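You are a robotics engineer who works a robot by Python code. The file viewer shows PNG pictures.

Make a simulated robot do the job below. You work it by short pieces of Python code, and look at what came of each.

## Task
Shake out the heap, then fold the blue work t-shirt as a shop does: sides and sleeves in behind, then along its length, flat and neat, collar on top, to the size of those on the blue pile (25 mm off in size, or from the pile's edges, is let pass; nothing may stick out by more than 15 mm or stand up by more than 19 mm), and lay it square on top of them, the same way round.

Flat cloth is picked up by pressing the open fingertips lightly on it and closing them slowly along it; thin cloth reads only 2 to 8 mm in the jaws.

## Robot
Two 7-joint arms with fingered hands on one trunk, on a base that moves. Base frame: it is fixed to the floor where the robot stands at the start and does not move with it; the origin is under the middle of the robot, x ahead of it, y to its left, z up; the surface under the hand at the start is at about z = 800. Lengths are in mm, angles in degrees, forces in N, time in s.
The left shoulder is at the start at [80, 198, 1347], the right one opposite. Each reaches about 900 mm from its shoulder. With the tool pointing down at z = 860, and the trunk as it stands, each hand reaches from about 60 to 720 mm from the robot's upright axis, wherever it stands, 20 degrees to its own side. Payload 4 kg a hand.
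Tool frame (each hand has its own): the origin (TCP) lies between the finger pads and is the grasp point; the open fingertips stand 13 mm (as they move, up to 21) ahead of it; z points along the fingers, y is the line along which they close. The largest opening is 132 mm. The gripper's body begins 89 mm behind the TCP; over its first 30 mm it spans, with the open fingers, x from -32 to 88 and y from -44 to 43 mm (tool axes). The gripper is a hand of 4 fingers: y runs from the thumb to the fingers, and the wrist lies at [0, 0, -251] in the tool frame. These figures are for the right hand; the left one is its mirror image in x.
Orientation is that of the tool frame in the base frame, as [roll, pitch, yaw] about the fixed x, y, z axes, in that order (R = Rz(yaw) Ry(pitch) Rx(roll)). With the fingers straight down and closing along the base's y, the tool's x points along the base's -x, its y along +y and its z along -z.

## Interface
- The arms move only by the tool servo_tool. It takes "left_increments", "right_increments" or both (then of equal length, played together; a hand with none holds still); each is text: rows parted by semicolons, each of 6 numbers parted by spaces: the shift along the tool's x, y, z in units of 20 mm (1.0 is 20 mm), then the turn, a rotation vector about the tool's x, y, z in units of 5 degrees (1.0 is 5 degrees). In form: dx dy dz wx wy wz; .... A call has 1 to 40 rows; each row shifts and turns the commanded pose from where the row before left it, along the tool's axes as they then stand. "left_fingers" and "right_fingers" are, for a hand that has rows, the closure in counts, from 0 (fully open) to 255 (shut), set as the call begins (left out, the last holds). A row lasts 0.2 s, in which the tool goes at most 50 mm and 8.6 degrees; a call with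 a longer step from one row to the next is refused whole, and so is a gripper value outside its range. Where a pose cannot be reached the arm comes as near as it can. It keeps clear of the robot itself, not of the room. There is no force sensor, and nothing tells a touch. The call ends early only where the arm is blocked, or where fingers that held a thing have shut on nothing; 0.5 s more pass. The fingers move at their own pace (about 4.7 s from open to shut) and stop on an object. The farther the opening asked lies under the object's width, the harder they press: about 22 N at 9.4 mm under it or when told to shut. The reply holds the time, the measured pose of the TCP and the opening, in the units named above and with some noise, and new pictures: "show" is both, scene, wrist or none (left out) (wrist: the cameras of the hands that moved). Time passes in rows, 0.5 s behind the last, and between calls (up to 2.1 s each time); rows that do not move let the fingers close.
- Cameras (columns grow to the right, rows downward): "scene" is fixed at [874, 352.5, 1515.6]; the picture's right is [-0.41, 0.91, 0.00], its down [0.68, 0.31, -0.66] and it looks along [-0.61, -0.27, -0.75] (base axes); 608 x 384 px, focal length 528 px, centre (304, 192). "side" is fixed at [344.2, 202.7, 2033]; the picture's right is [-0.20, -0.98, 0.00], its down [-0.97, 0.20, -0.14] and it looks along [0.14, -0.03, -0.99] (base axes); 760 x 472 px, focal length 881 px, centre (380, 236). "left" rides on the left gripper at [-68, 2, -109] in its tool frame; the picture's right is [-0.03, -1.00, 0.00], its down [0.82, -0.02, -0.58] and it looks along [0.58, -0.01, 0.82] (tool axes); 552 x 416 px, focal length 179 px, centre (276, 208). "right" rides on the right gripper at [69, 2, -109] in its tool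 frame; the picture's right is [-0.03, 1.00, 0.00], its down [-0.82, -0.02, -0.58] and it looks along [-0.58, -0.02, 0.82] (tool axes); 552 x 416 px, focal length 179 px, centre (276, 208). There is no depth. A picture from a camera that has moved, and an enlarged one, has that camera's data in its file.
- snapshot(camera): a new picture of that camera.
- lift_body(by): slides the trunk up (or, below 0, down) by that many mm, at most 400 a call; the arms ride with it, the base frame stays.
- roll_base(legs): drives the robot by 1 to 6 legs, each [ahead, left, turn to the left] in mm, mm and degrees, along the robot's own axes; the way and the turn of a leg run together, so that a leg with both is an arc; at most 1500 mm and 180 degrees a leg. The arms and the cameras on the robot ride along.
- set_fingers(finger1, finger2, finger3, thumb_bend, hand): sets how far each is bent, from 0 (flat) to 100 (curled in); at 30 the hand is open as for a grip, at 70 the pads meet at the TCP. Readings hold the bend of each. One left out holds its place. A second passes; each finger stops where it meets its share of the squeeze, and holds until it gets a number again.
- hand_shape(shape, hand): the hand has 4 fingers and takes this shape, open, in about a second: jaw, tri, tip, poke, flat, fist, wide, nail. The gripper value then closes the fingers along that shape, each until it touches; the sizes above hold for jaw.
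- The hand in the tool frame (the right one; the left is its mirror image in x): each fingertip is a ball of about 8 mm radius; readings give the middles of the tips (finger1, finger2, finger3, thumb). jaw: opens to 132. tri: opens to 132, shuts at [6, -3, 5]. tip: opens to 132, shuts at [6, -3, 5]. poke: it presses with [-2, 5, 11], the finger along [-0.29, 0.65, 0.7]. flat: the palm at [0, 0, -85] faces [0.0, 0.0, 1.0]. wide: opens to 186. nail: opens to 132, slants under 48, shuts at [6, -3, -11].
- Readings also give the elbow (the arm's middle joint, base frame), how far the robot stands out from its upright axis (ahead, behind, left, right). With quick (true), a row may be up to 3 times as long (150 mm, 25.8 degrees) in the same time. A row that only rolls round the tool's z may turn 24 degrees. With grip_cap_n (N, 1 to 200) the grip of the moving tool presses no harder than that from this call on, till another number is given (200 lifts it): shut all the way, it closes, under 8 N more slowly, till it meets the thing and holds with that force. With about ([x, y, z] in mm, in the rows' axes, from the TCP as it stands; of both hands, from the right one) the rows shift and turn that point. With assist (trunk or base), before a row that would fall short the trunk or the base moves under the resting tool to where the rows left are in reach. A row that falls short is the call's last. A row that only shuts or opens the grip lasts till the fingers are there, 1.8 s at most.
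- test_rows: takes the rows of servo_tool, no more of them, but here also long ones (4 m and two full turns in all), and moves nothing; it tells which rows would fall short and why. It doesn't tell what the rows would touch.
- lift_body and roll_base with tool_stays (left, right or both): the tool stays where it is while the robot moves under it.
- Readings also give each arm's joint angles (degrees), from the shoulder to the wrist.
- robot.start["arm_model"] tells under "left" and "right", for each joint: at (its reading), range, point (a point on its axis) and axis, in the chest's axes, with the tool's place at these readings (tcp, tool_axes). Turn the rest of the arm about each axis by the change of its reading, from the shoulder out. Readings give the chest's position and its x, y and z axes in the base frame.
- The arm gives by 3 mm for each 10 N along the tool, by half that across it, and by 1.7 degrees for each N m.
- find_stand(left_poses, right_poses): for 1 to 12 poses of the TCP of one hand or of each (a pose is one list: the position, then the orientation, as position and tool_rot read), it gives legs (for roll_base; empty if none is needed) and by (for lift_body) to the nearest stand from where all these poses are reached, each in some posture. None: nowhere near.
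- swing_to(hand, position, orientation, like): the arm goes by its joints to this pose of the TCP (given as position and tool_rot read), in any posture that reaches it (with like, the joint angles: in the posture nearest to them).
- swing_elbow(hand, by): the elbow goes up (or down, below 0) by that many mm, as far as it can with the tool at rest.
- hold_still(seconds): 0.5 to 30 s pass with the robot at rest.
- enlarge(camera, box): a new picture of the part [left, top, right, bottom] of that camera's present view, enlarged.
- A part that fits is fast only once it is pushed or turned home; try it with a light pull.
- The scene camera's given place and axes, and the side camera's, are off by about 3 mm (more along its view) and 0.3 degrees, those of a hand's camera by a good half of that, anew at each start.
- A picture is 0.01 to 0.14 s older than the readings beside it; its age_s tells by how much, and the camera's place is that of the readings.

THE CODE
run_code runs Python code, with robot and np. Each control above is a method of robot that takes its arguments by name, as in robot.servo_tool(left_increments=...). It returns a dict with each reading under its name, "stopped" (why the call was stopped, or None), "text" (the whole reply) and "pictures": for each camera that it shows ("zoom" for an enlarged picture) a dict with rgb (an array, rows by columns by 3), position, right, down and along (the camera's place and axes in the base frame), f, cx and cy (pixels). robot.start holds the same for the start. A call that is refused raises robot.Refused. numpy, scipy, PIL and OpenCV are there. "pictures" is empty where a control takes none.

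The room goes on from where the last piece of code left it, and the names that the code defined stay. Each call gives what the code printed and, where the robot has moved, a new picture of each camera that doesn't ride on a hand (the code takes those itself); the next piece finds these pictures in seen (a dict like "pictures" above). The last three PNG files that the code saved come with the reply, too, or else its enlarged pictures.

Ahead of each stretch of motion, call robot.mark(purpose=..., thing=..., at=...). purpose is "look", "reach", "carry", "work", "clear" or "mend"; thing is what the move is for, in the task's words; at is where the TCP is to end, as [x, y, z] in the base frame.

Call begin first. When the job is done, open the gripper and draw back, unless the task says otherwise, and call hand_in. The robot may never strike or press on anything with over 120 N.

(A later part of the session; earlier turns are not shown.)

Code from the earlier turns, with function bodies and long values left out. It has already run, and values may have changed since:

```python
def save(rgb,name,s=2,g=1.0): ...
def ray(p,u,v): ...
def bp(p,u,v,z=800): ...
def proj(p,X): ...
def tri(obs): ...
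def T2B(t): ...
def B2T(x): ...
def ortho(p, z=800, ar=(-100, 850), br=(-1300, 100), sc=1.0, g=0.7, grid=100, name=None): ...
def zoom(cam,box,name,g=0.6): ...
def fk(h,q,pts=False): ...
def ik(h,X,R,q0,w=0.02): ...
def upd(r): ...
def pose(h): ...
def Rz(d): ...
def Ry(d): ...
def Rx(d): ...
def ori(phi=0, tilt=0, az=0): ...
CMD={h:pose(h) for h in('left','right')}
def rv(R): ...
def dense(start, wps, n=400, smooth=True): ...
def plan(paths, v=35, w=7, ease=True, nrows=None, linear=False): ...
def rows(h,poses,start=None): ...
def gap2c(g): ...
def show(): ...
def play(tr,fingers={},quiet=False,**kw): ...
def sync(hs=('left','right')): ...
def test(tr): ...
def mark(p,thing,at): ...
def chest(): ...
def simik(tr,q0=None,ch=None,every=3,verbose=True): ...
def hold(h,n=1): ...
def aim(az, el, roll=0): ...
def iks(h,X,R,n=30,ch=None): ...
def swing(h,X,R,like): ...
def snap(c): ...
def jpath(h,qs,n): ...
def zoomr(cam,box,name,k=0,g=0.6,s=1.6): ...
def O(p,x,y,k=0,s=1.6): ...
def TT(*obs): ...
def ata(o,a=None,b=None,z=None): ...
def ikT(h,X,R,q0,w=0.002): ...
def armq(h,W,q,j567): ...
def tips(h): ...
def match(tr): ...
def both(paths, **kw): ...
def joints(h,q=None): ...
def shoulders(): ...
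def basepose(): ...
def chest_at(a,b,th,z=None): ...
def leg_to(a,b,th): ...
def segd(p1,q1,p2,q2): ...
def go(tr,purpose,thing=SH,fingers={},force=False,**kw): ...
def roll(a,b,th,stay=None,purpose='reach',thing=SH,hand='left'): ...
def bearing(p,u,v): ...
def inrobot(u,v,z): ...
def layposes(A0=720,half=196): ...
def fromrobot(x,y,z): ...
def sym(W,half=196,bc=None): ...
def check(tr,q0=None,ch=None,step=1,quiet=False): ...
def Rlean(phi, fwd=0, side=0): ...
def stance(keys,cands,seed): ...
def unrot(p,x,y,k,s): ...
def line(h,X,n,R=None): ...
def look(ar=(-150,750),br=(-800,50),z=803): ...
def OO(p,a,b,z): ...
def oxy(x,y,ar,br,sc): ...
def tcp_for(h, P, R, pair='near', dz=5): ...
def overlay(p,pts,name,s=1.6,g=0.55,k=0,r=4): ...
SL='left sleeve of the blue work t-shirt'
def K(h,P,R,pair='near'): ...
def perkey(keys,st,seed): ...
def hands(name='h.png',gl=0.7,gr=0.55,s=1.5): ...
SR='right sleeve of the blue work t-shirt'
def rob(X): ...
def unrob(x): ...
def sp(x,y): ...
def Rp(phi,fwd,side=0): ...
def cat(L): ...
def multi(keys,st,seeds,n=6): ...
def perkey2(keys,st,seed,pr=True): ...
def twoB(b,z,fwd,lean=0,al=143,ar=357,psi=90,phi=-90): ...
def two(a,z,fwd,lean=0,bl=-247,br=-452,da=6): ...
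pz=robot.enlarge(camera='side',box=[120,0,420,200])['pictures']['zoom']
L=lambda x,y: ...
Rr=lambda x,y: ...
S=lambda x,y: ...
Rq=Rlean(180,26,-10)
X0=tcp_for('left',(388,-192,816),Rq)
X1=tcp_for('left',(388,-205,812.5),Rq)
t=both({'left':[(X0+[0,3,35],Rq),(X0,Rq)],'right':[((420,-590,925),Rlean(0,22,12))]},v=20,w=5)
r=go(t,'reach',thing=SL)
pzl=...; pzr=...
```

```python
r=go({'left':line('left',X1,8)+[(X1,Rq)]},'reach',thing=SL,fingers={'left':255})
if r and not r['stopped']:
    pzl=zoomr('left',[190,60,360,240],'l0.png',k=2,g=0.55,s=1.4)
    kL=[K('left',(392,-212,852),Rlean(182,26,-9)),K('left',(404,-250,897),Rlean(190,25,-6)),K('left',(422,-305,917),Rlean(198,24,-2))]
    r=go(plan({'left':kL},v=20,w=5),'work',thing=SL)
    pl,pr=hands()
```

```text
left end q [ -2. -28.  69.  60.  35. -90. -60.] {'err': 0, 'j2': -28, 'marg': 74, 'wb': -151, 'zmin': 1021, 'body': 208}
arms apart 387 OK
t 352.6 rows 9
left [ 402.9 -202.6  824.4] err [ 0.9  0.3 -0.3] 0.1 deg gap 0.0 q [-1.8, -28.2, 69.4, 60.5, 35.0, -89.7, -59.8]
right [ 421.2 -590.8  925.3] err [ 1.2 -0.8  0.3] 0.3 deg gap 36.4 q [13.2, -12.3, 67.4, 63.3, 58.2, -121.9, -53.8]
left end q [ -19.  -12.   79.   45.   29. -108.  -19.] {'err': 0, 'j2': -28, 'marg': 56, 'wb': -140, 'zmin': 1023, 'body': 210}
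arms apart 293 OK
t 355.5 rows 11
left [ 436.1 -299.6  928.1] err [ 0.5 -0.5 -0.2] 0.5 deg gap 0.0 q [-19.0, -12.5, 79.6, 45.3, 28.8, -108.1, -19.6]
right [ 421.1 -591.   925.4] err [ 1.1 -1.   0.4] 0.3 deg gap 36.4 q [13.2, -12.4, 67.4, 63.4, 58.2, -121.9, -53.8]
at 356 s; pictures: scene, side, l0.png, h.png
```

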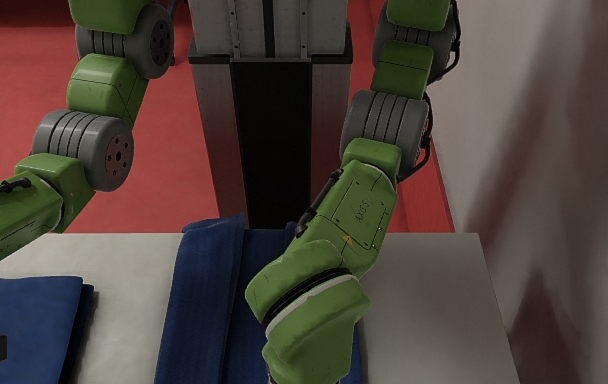

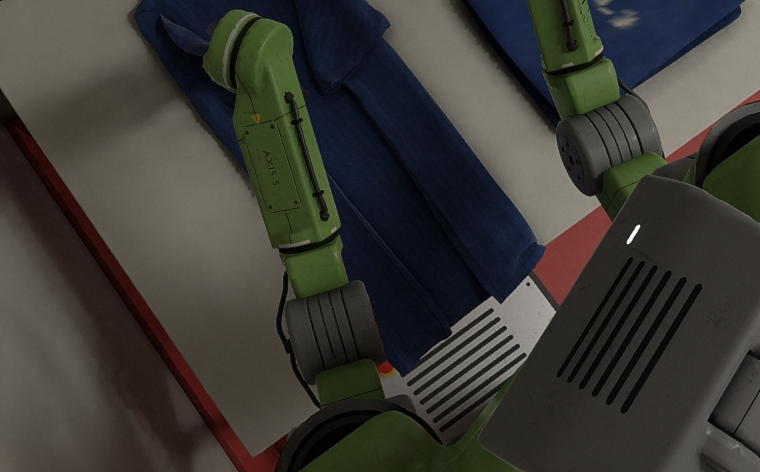

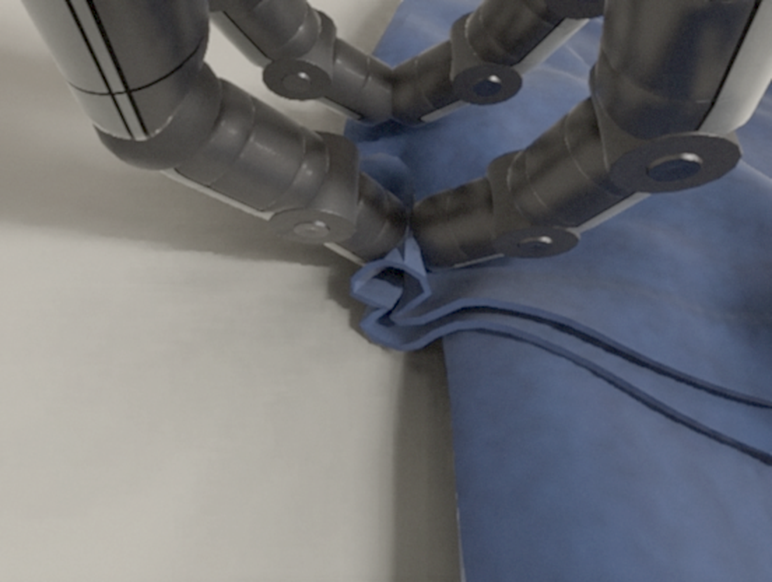

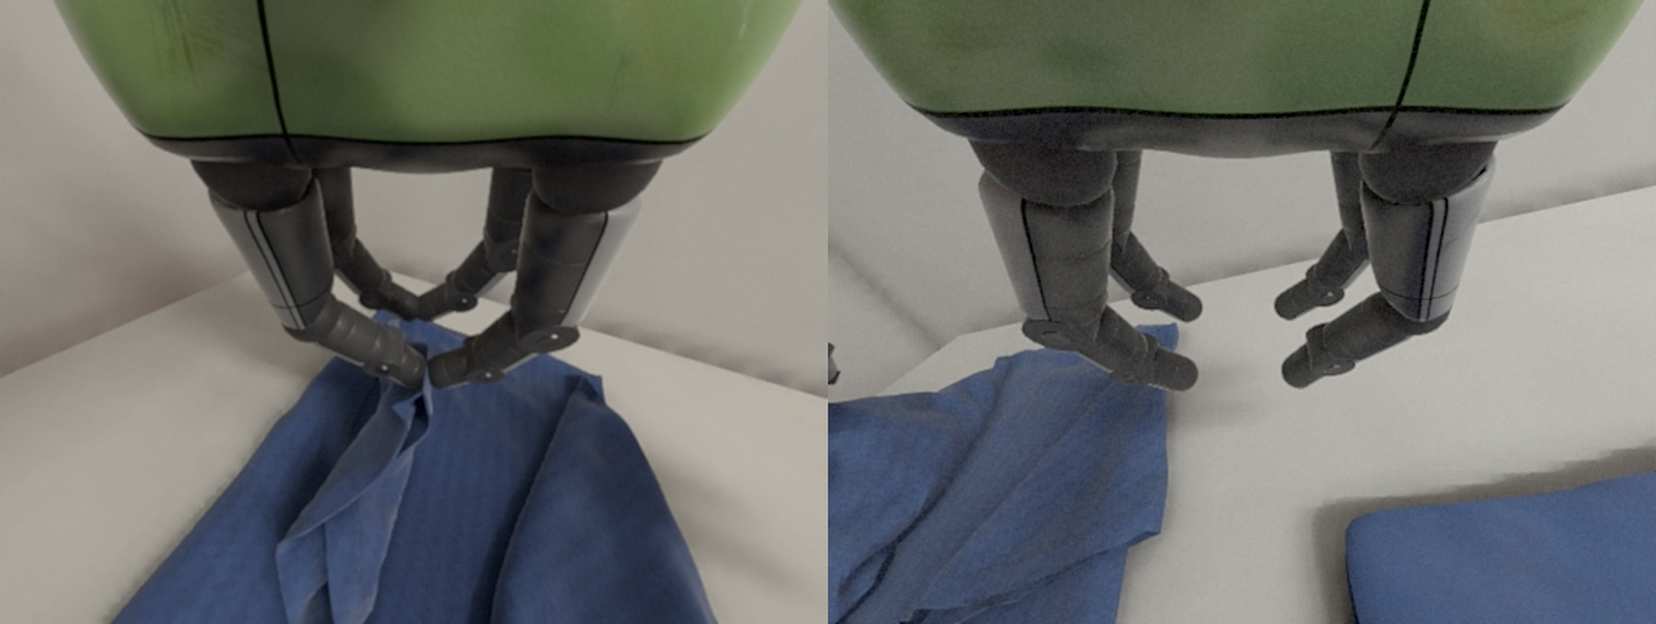

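```python
kL=[K('left',(440,-365,900),Rlean(206,23,2)),K('left',(453,-402,868),Rlean(212,22,5)),K('left',(459,-418,843),Rlean(216,22,7))]
r=go(plan({'left':kL},v=18,w=5),'work',thing=SL)
pl,pr=hands()
pz=robot.enlarge(camera='side',box=[120,0,420,200])['pictures']['zoom']
ortho(pz,z=818,ar=(300,650),br=(-530,-170),sc=3.0,g=0.45,grid=50,name='o.png')
```

```text
left end q [-32.  19.  52.  24.  12. -96.   7.] {'err': 0, 'j2': -11, 'marg': 56, 'wb': -143, 'zmin': 1077, 'body': 238}
arms apart 173 OK
t 358.6 rows 10
left [ 471.6 -408.7  853.5] err [ 1.   0.  -0.8] 0.2 deg gap 0.0 q [-32.5, 18.5, 53.4, 23.4, 11.6, -96.1, 6.9]
right [ 421.3 -591.5  925.1] err [ 1.3 -1.5  0.1] 0.3 deg gap 36.4 q [13.3, -12.5, 67.5, 63.4, 58.2, -121.9, -53.8]
at 359 s; pictures: scene, side, h.png, o.png
```

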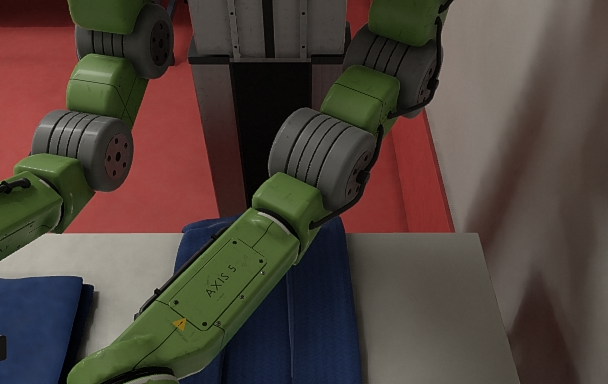

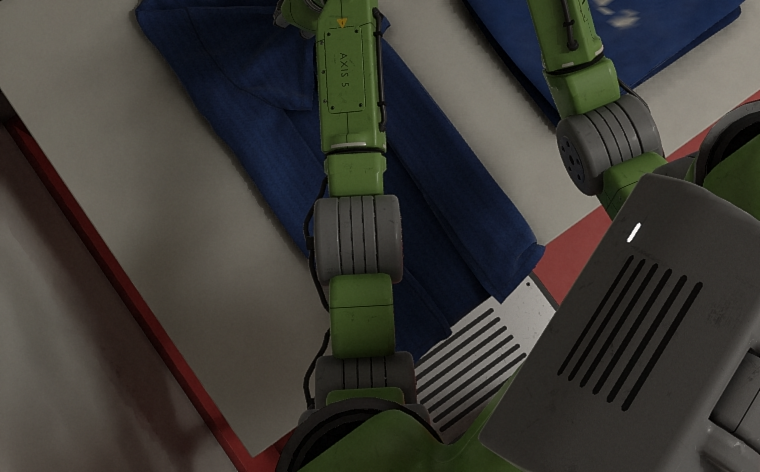

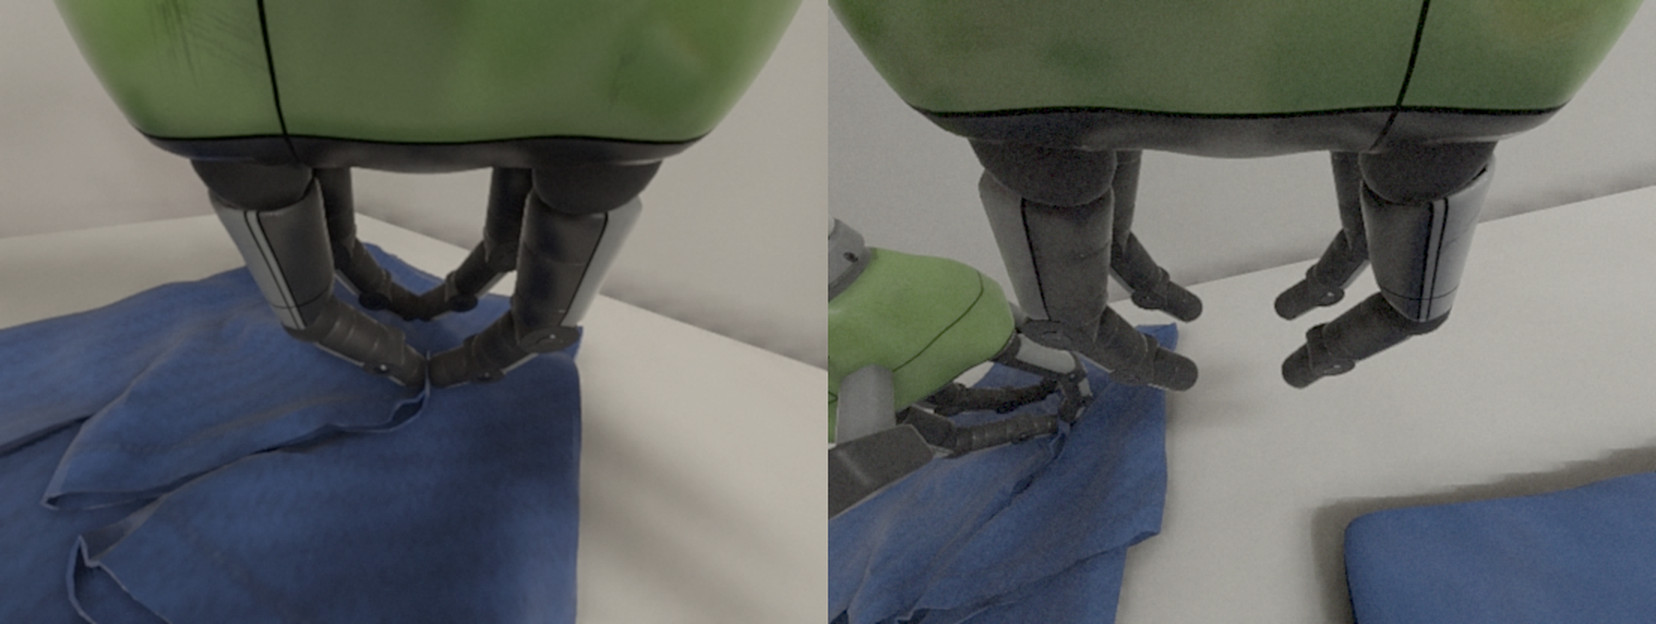

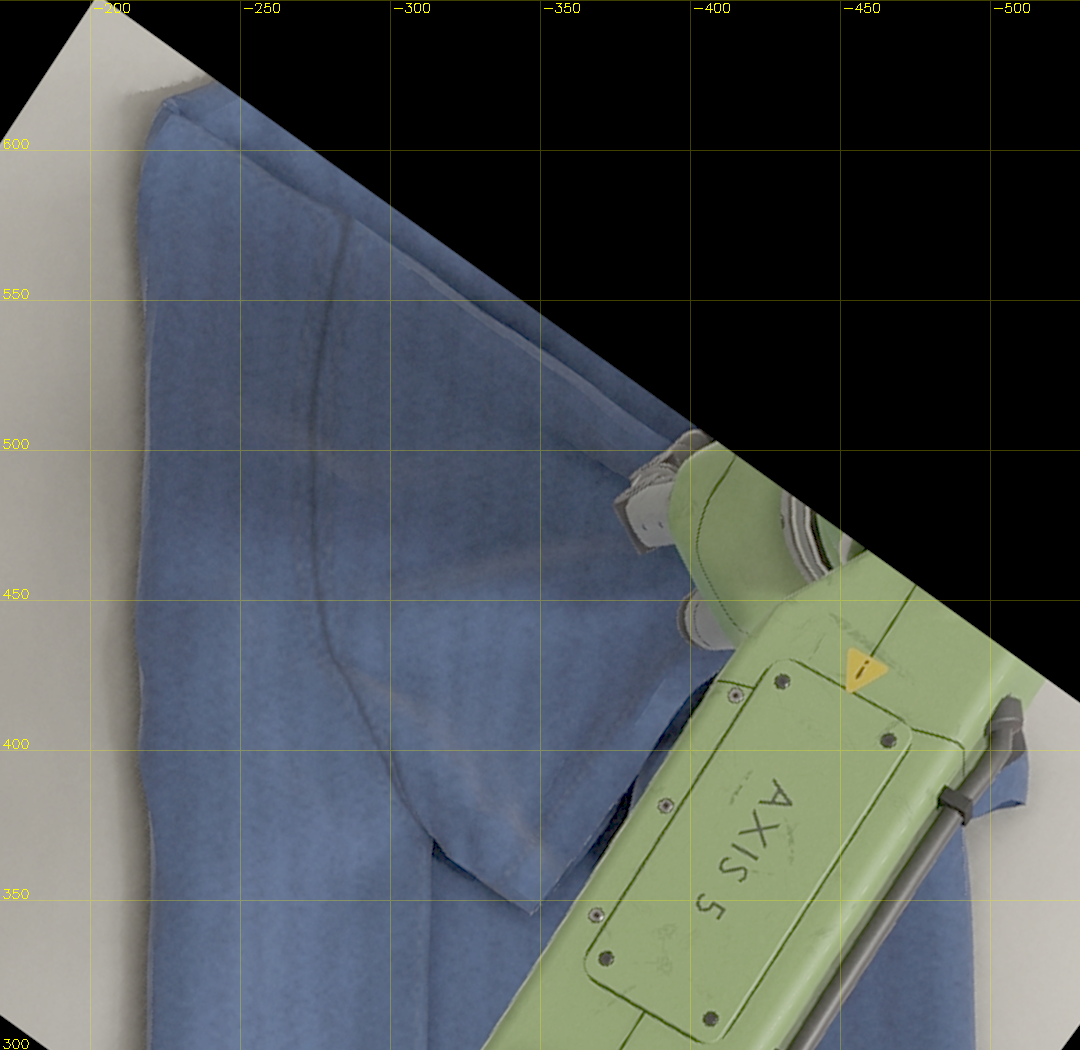

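```python
R3=Rlean(216,22,7)
r=go(plan({'left':[K('left',(458,-421,833),R3)]},v=6,w=4,ease=False),'work',thing=SL)
if r: r=go({'left':line('left',CMD['left'][0]+[5,-8,6],6)},'clear',thing=SL,fingers={'left':gap2c(36)})
if r:
    Rq=Rlean(0,26,10)
    X0=tcp_for('right',(398,-516,816),Rq);X1=tcp_for('right',(398,-500,812.5),Rq)
    tl=plan({'left':[((478,-420,885),Rlean(212,22,5)),((400,-320,925),Rlean(170,16,0)),((215,-215,905),Rp(110,8,-3))]},v=34,w=8)['left']
    n=len(tl)
    trr=plan({'right':[(X0+[2,-14,45],Rq),(X0,Rq)]},v=20,w=5)['right']
    trr=hold('right',max(0,n-len(trr)))+trr
    t=match({'left':tl,'right':trr})
    r=go({'right':t['right'],'left':t['left']},'reach',thing=SR)
    if r:
        print(tips('right'))
        pzr=zoomr('right',[190,60,360,240],'r0.png',k=2,g=0.5,s=1.4)
        pl,pr=hands()
```

```text
left end q [-33.  19.  52.  23.  11. -94.   7.] {'err': 0, 'j2': 19, 'marg': 69, 'wb': -154, 'zmin': 1076, 'body': 255}
arms apart 170 OK
t 359.4 rows 2
left [ 470.7 -411.5  843.9] err [ 1.1  0.3 -0.4] 0.2 deg gap 0.0 q [-32.8, 19.0, 51.9, 23.1, 10.8, -94.6, 6.9]
right [ 421.3 -591.5  925.2] err [ 1.3 -1.5  0.2] 0.3 deg gap 36.4 q [13.2, -12.5, 67.5, 63.4, 58.2, -121.9, -53.8]
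left end q [-33.  22.  50.  22.  11. -94.   7.] {'err': 0, 'j2': 20, 'marg': 70, 'wb': -154, 'zmin': 1077, 'body': 256}
arms apart 163 OK
t 361.0 rows 6
left [ 475.7 -419.9  850.8] err [ 1.1 -0.2  0.5] 0.2 deg gap 36.7 q [-33.3, 22.0, 50.2, 21.7, 10.7, -94.7, 7.5]
right [ 421.3 -591.5  925.2] err [ 1.3 -1.5  0.2] 0.3 deg gap 36.4 q [13.2, -12.5, 67.5, 63.4, 58.2, -121.9, -53.8]
right end q [  1. -19.  54.  72.  39. -97. -59.] {'err': 0, 'j2': -19, 'marg': 42, 'wb': -518, 'zmin': 996, 'body': 216}
left end q [ -11.  -58.   86.   88.   54. -137.  -97.] {'err': 0, 'j2': -58, 'marg': 27, 'wb': -126, 'zmin': 1056, 'body': 223}
arms apart 163 NOT OK
NOT RUN
at 361 s; pictures: scene, side
```

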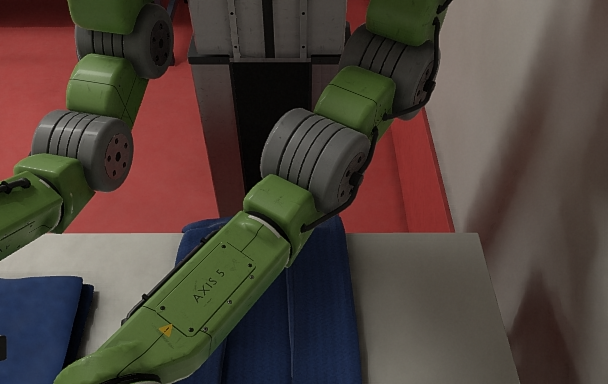

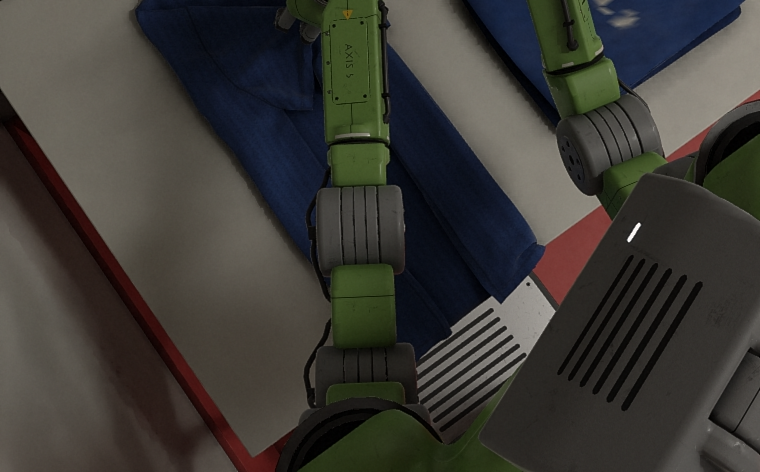

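```python
tl=plan({'left':[((478,-420,885),Rlean(212,22,5)),((430,-310,925),Rlean(175,18,0)),((335,-150,915),Rp(125,12,-3))]},v=34,w=8)['left']
n=len(tl)
trr=plan({'right':[(X0+[2,-14,45],Rq),(X0,Rq)]},v=20,w=5)['right']
trr=hold('right',max(0,n-len(trr)))+trr
t=match({'left':tl,'right':trr})
r=go({'right':t['right'],'left':t['left']},'reach',thing=SR)
if r:
    print(tips('right'))
    pzr=zoomr('right',[190,60,360,240],'r0.png',k=2,g=0.5,s=1.4)
    pl,pr=hands()
```

```text
right end q [  1. -19.  54.  72.  39. -97. -59.] {'err': 0, 'j2': -19, 'marg': 42, 'wb': -518, 'zmin': 996, 'body': 216}
left end q [   3.  -32.   84.   64.   52. -132.  -98.] {'err': 0, 'j2': -32, 'marg': 32, 'wb': -137, 'zmin': 1056, 'body': 201}
arms apart 163 OK
t 364.3 rows 14
left [ 335.5 -149.2  914.9] err [ 0.5  0.8 -0.1] 0.1 deg gap 36.7 q [2.4, -32.8, 86.3, 62.6, 51.4, -131.3, -98.8]
right [ 412.7 -518.8  828.1] err [ 0.7 -0.7 -0.1] 0.2 deg gap 36.4 q [1.9, -20.1, 56.4, 70.0, 39.3, -96.4, -59.9]
[[ 398.6 -491.4  820.6]
 [ 430.5 -493.6  836. ]
 [ 430.7 -544.8  826.7]
 [ 399.6 -541.9  811.2]]
at 364 s; pictures: scene, side, r0.png, h.png
```

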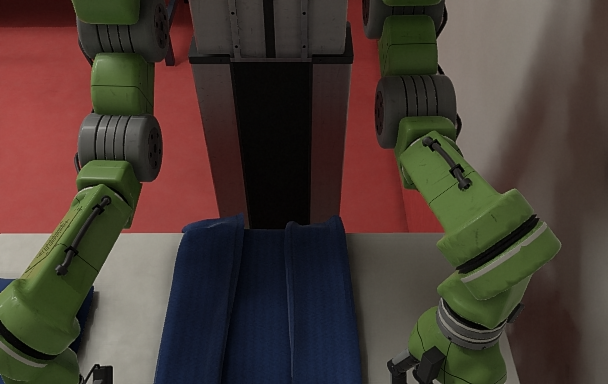

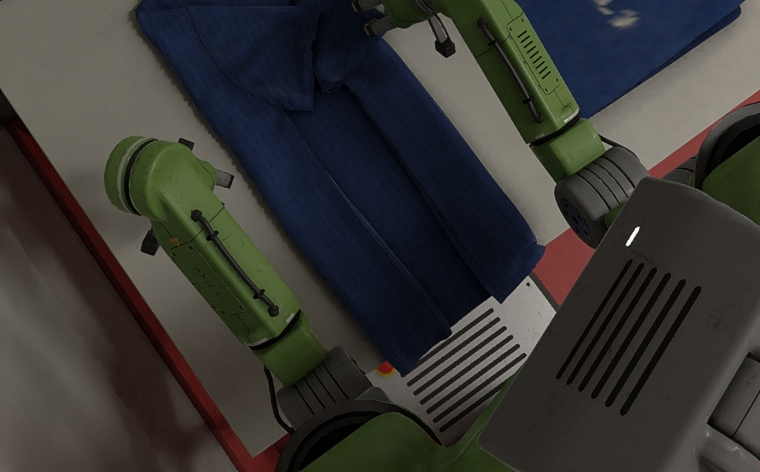

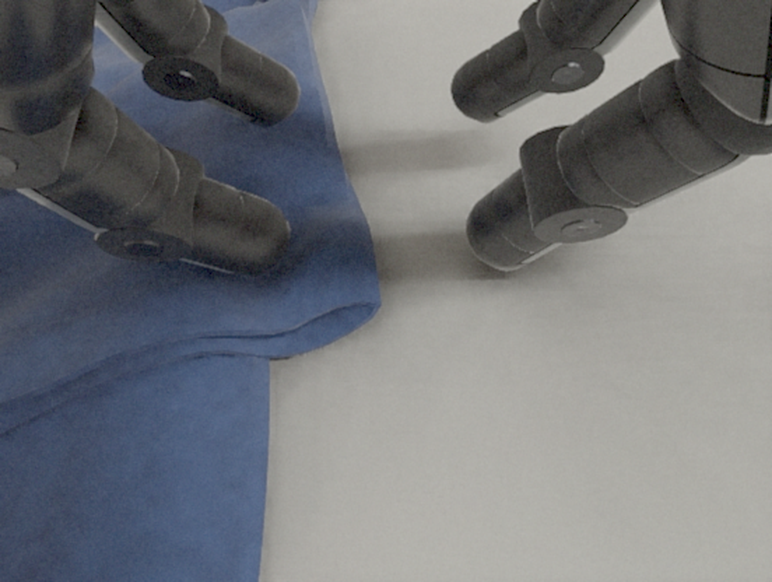

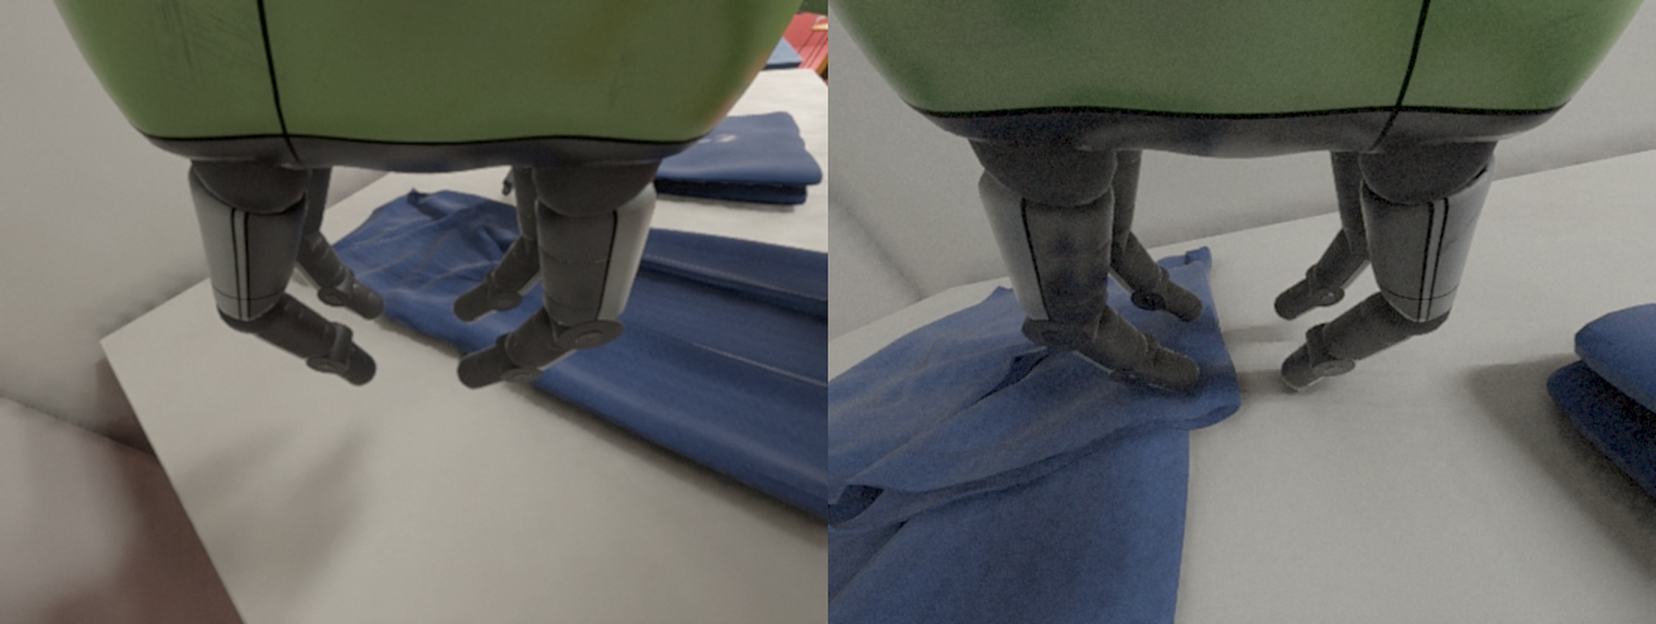

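```python
X1=tcp_for('right',(398,-497,812),Rq)
r=go({'right':line('right',X1,8)+[(X1,Rq)]},'reach',thing=SR,fingers={'right':255})
if r and not r['stopped']:
    pzr=zoomr('right',[190,60,360,240],'r0.png',k=2,g=0.5,s=1.4)
    kR=[K('right',(400,-495,852),Rlean(-2,26,9)),K('right',(410,-470,900),Rlean(-10,25,6)),K('right',(425,-430,925),Rlean(-18,24,2))]
    r=go(plan({'right':kR},v=20,w=5),'work',thing=SR)
    pl,pr=hands()
    pzl=zoomr('left',[190,235,310,305],'l0.png',k=2,g=0.55,s=1.8)
```

```text
right end q [ -1. -20.  56.  69.  37. -95. -57.] {'err': 0, 'j2': -20, 'marg': 68, 'wb': -499, 'zmin': 999, 'body': 217}
arms apart 364 OK
t 366.6 rows 9
left [ 335.9 -149.1  915.3] err [0.9 0.9 0.3] 0.1 deg gap 36.7 q [2.5, -32.7, 86.4, 62.4, 51.5, -131.4, -98.8]
right [ 412.2 -498.9  824.8] err [0.2 0.2 0.6] 0.2 deg gap 0.0 q [-1.2, -20.1, 56.1, 69.9, 37.4, -95.1, -57.6]
right end q [ -14.   -9.   69.   58.   35. -116.  -20.] {'err': 0, 'j2': -20, 'marg': 48, 'wb': -436, 'zmin': 1001, 'body': 220}
arms apart 305 OK
t 370.2 rows 10
left [ 335.8 -148.9  915.3] err [0.8 1.1 0.3] 0.1 deg gap 36.7 q [2.5, -32.8, 86.4, 62.5, 51.5, -131.4, -98.8]
right [ 439.3 -435.6  936.6] err [0.7 0.4 0.3] 0.2 deg gap 0.0 q [-14.0, -10.0, 70.2, 58.1, 34.8, -115.8, -20.2]
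at 372 s; pictures: scene, side, r0.png, h.png, l0.png
```

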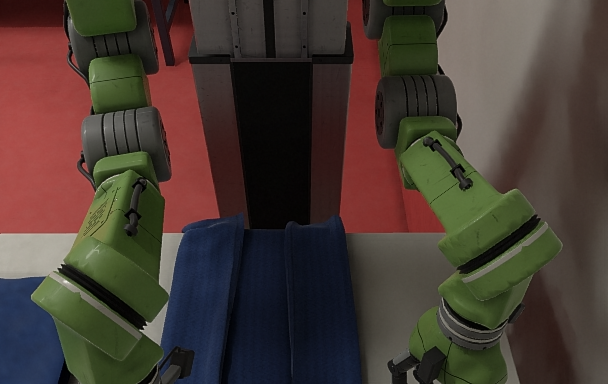

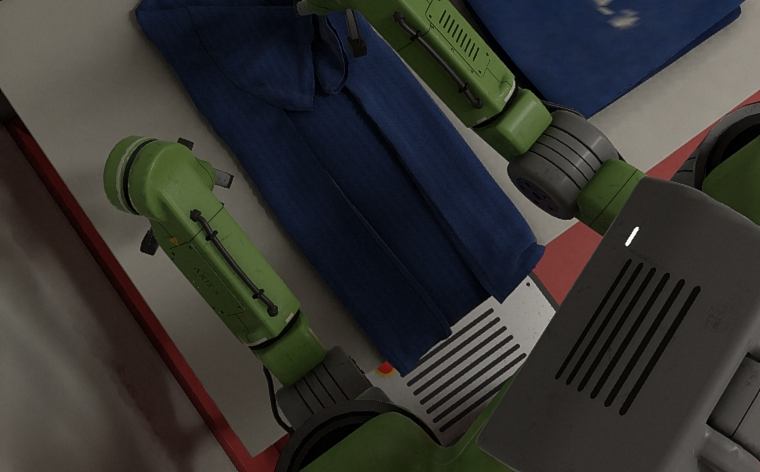

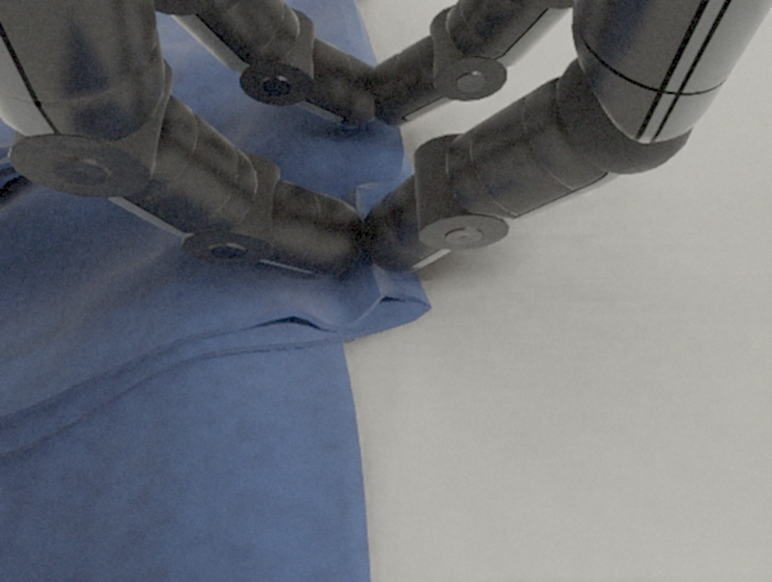

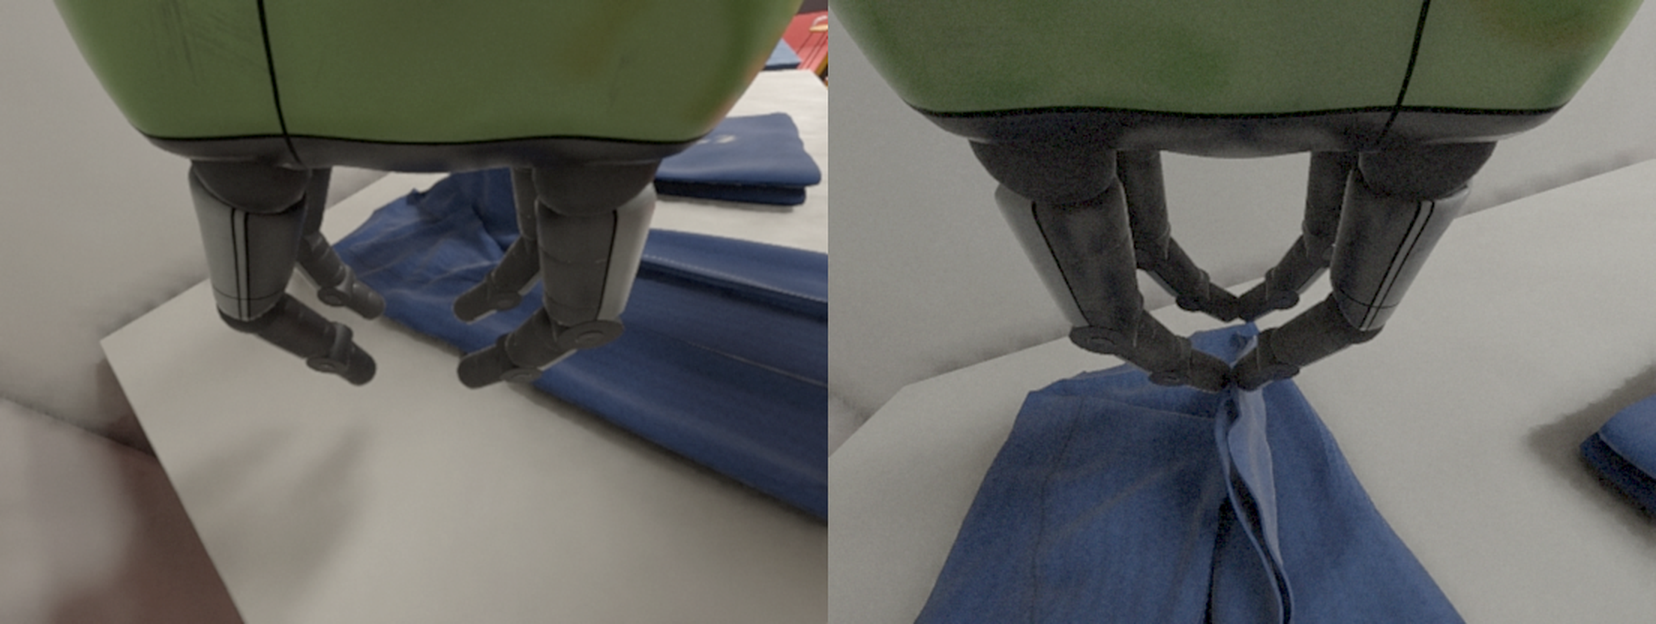

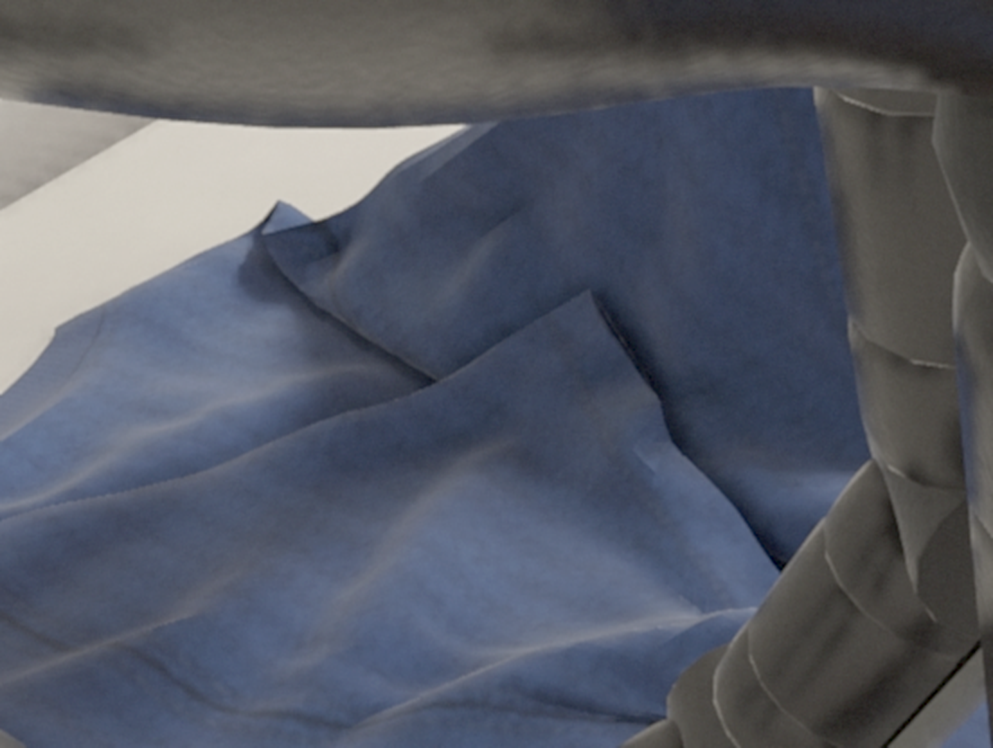

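```python
r=go(plan({'right':[K('right',(436,-452,958),Rlean(-20,24,2))]},v=14,w=5,ease=False),'work',thing=SR)
pzl=zoomr('left',[190,235,310,305],'l0.png',k=2,g=0.55,s=1.8)
pzr=zoomr('right',[160,0,400,240],'r0.png',k=2,g=0.5,s=1.6)
ps=snap('side');ortho(ps,z=808,ar=(-100,700),br=(-700,-150),sc=1.2,g=0.5,grid=50,name='o.png')
```

```text
right end q [ -11.   -7.   73.   55.   38. -120.  -18.] {'err': 0, 'j2': -9, 'marg': 44, 'wb': -443, 'zmin': 1059, 'body': 238}
arms apart 315 OK
t 375.4 rows 3
left [ 336.  -148.9  915.3] err [1.  1.1 0.3] 0.1 deg gap 36.7 q [2.5, -32.8, 86.4, 62.5, 51.5, -131.4, -98.8]
right [ 450.6 -458.1  969.4] err [1.2 0.4 0.2] 0.3 deg gap 0.0 q [-10.9, -7.0, 73.5, 55.1, 38.5, -120.7, -18.4]
at 377 s; pictures: scene, side, l0.png, r0.png, o.png
```

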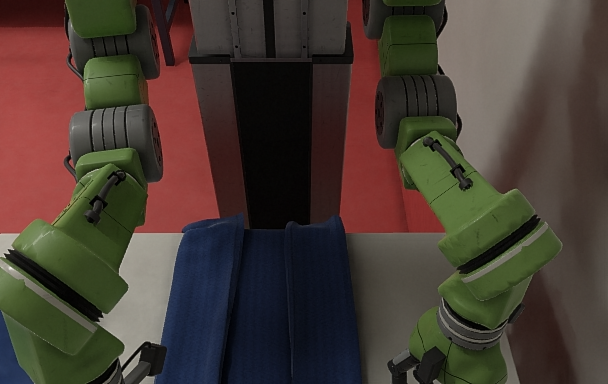

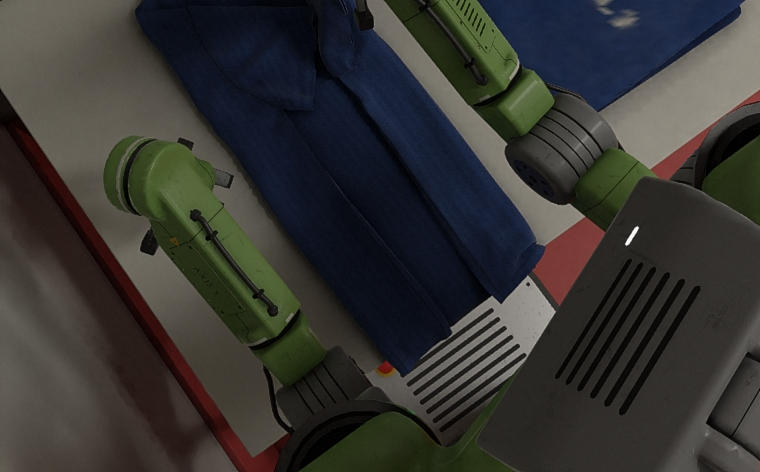

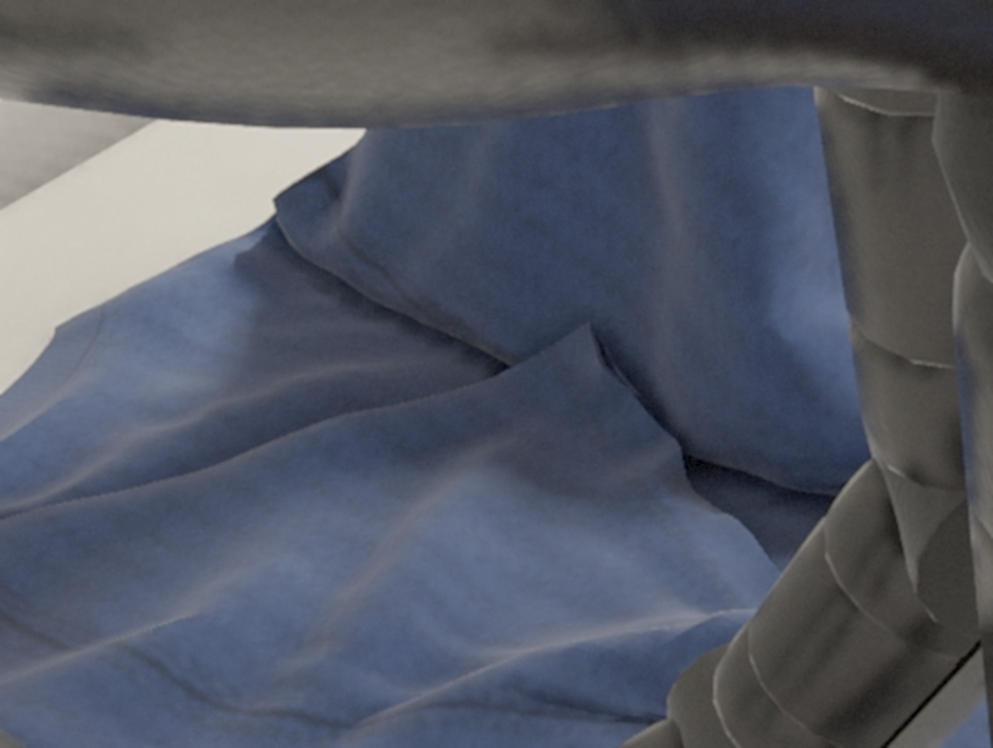

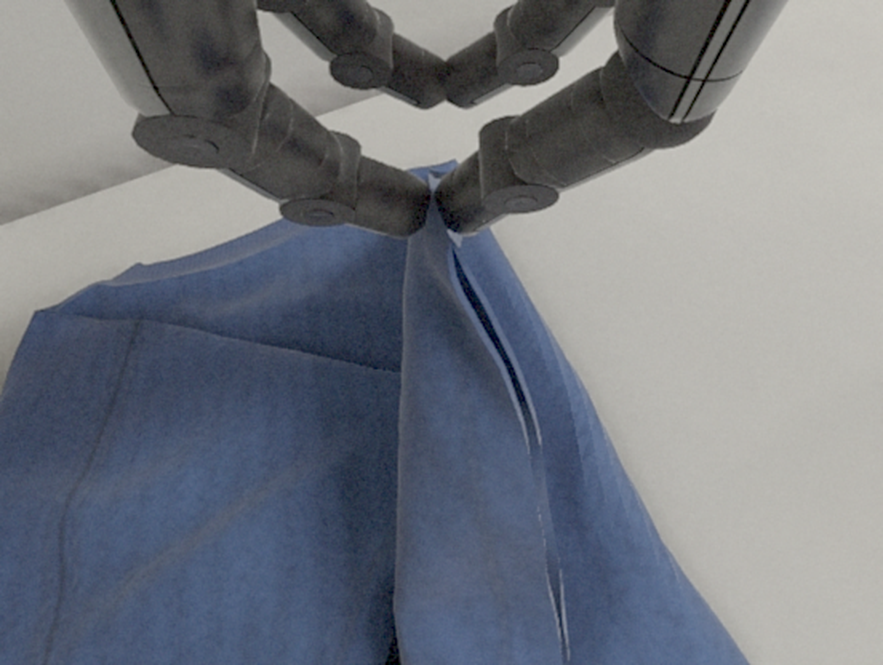

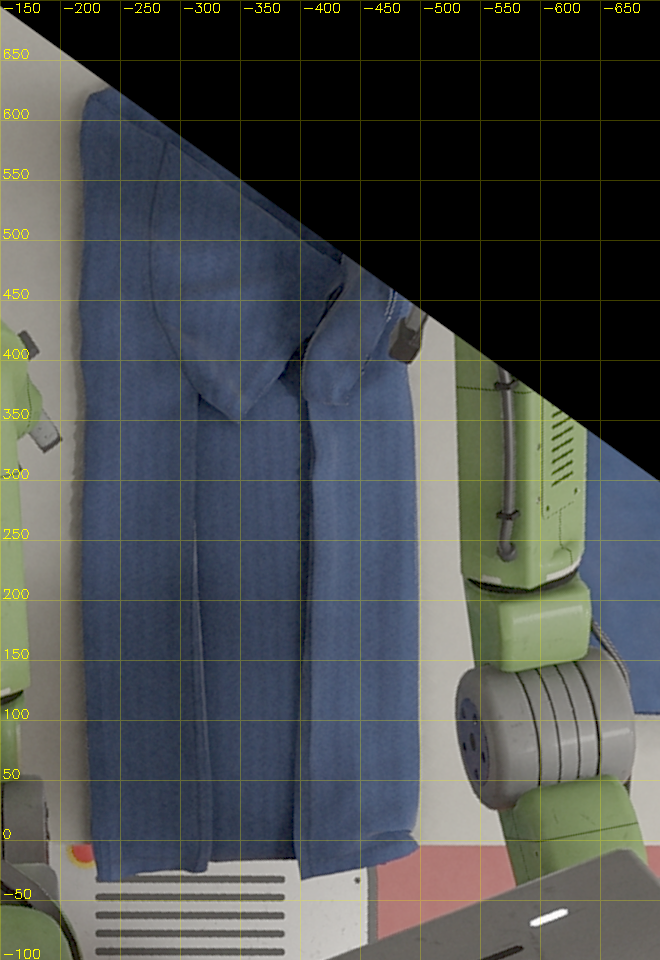

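```python
r=go(plan({'right':[K('right',(440,-497,966),Rlean(-20,24,4))]},v=14,w=5,ease=False),'work',thing=SR)
pzl=zoomr('left',[190,235,310,305],'l0.png',k=2,g=0.55,s=1.8)
ps=snap('side');ortho(ps,z=808,ar=(-100,700),br=(-700,-150),sc=1.2,g=0.5,grid=50,name='o.png')
```

```text
right end q [  -4.   -7.   74.   55.   44. -122.  -23.] {'err': 0, 'j2': -7, 'marg': 42, 'wb': -470, 'zmin': 1071, 'body': 237}
arms apart 345 OK
t 381.2 rows 4
left [ 335.8 -149.   915.3] err [0.8 1.  0.3] 0.1 deg gap 36.7 q [2.5, -32.8, 86.4, 62.5, 51.5, -131.4, -98.8]
right [ 454.5 -504.   977.4] err [ 1.1 -0.1  0.4] 0.3 deg gap 0.0 q [-3.6, -7.8, 74.9, 55.5, 43.6, -121.3, -23.2]
at 382 s; pictures: scene, side, l0.png, o.png
```

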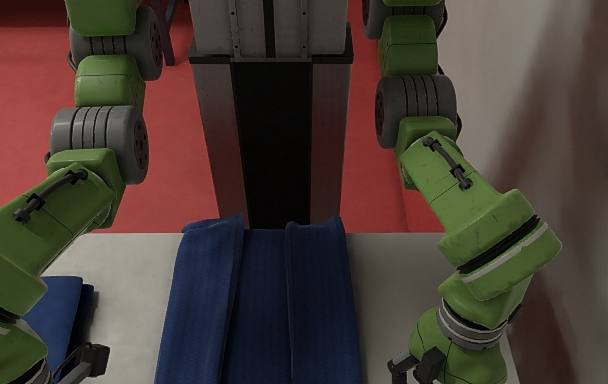

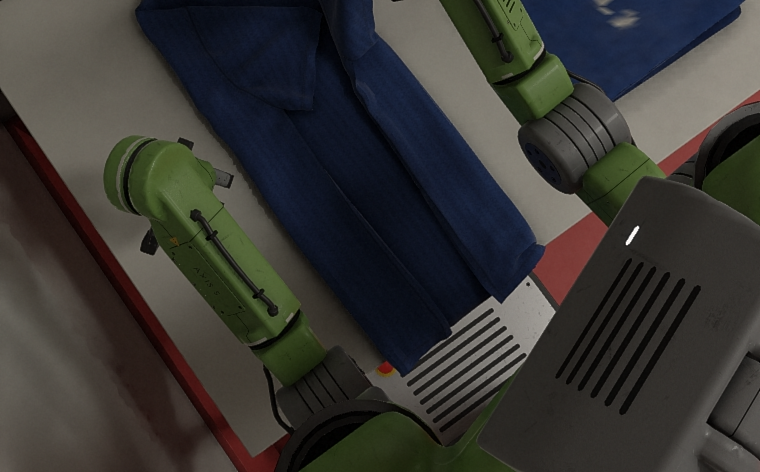

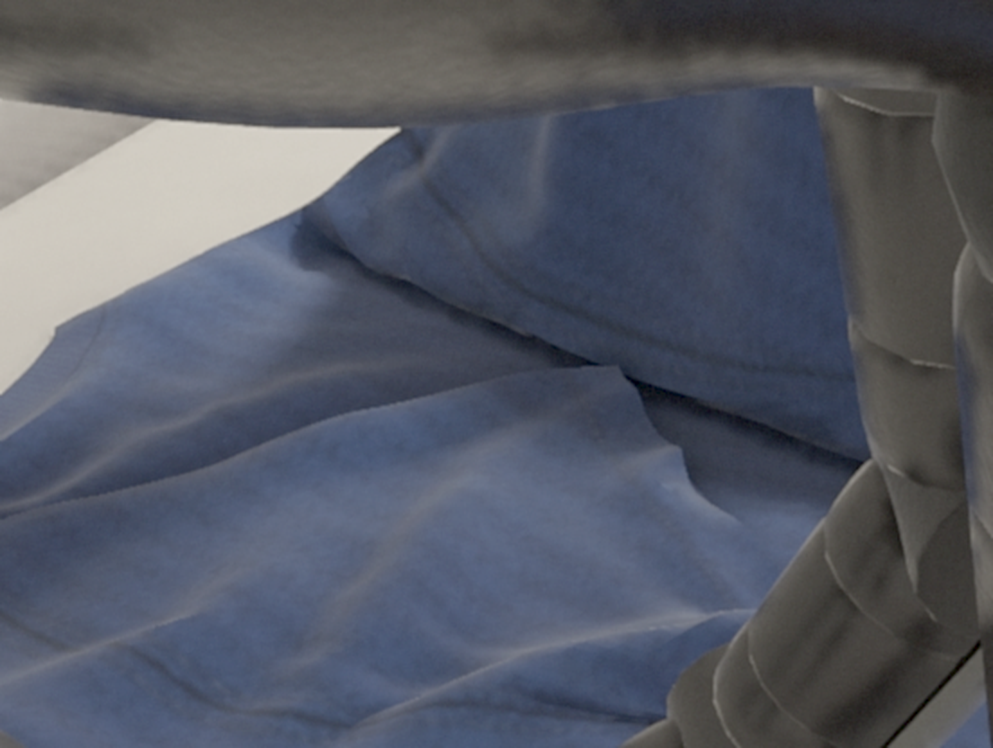

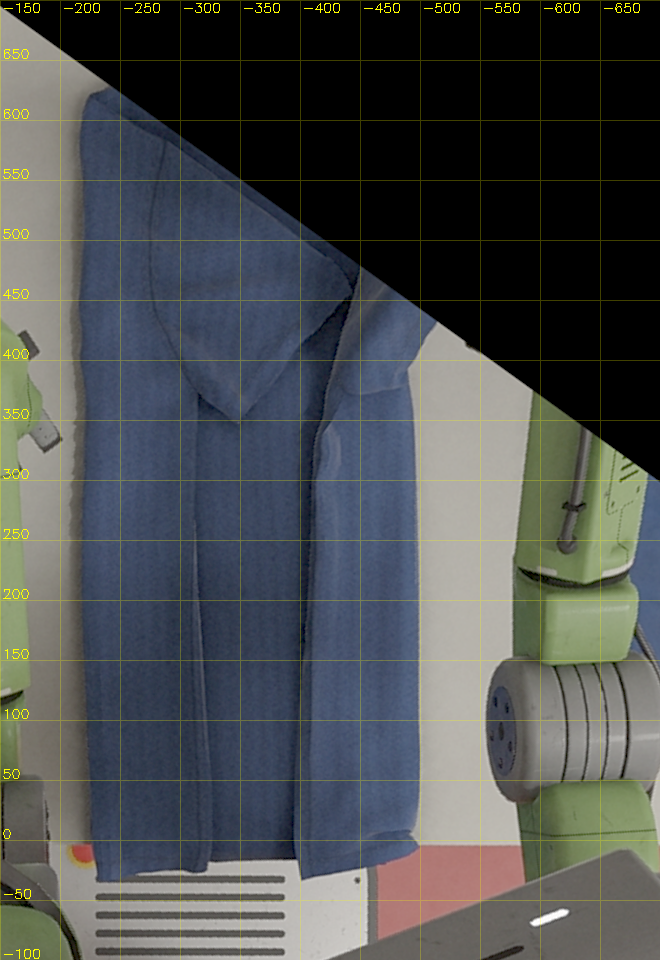

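```python
kR=[K('right',(440,-425,942),Rlean(-22,24,1)),K('right',(447,-358,905),Rlean(-27,23,-2)),K('right',(455,-315,868),Rlean(-32,22,-5)),K('right',(460,-298,843),Rlean(-36,22,-7))]
r=go(plan({'right':kR},v=20,w=5),'work',thing=SR)
pl,pr=hands()
pz=robot.enlarge(camera='side',box=[120,0,420,200])['pictures']['zoom']
ortho(pz,z=818,ar=(300,650),br=(-530,-170),sc=3.0,g=0.45,grid=50,name='o.png')
```

```text
right end q [ -31.   18.   47.   34.   14. -101.    6.] {'err': 0, 'j2': -7, 'marg': 43, 'wb': -279, 'zmin': 1068, 'body': 237}
arms apart 158 OK
t 388.7 rows 14
left [ 335.9 -148.3  915.2] err [0.9 1.7 0.2] 0.2 deg gap 36.7 q [2.5, -32.9, 86.5, 62.6, 51.6, -131.4, -98.8]
right [ 473.2 -306.8  854.3] err [ 1.6  0.5 -0. ] 0.1 deg gap 0.0 q [-30.7, 16.6, 48.8, 33.8, 14.0, -100.2, 5.9]
at 390 s; pictures: scene, side, h.png, o.png
```

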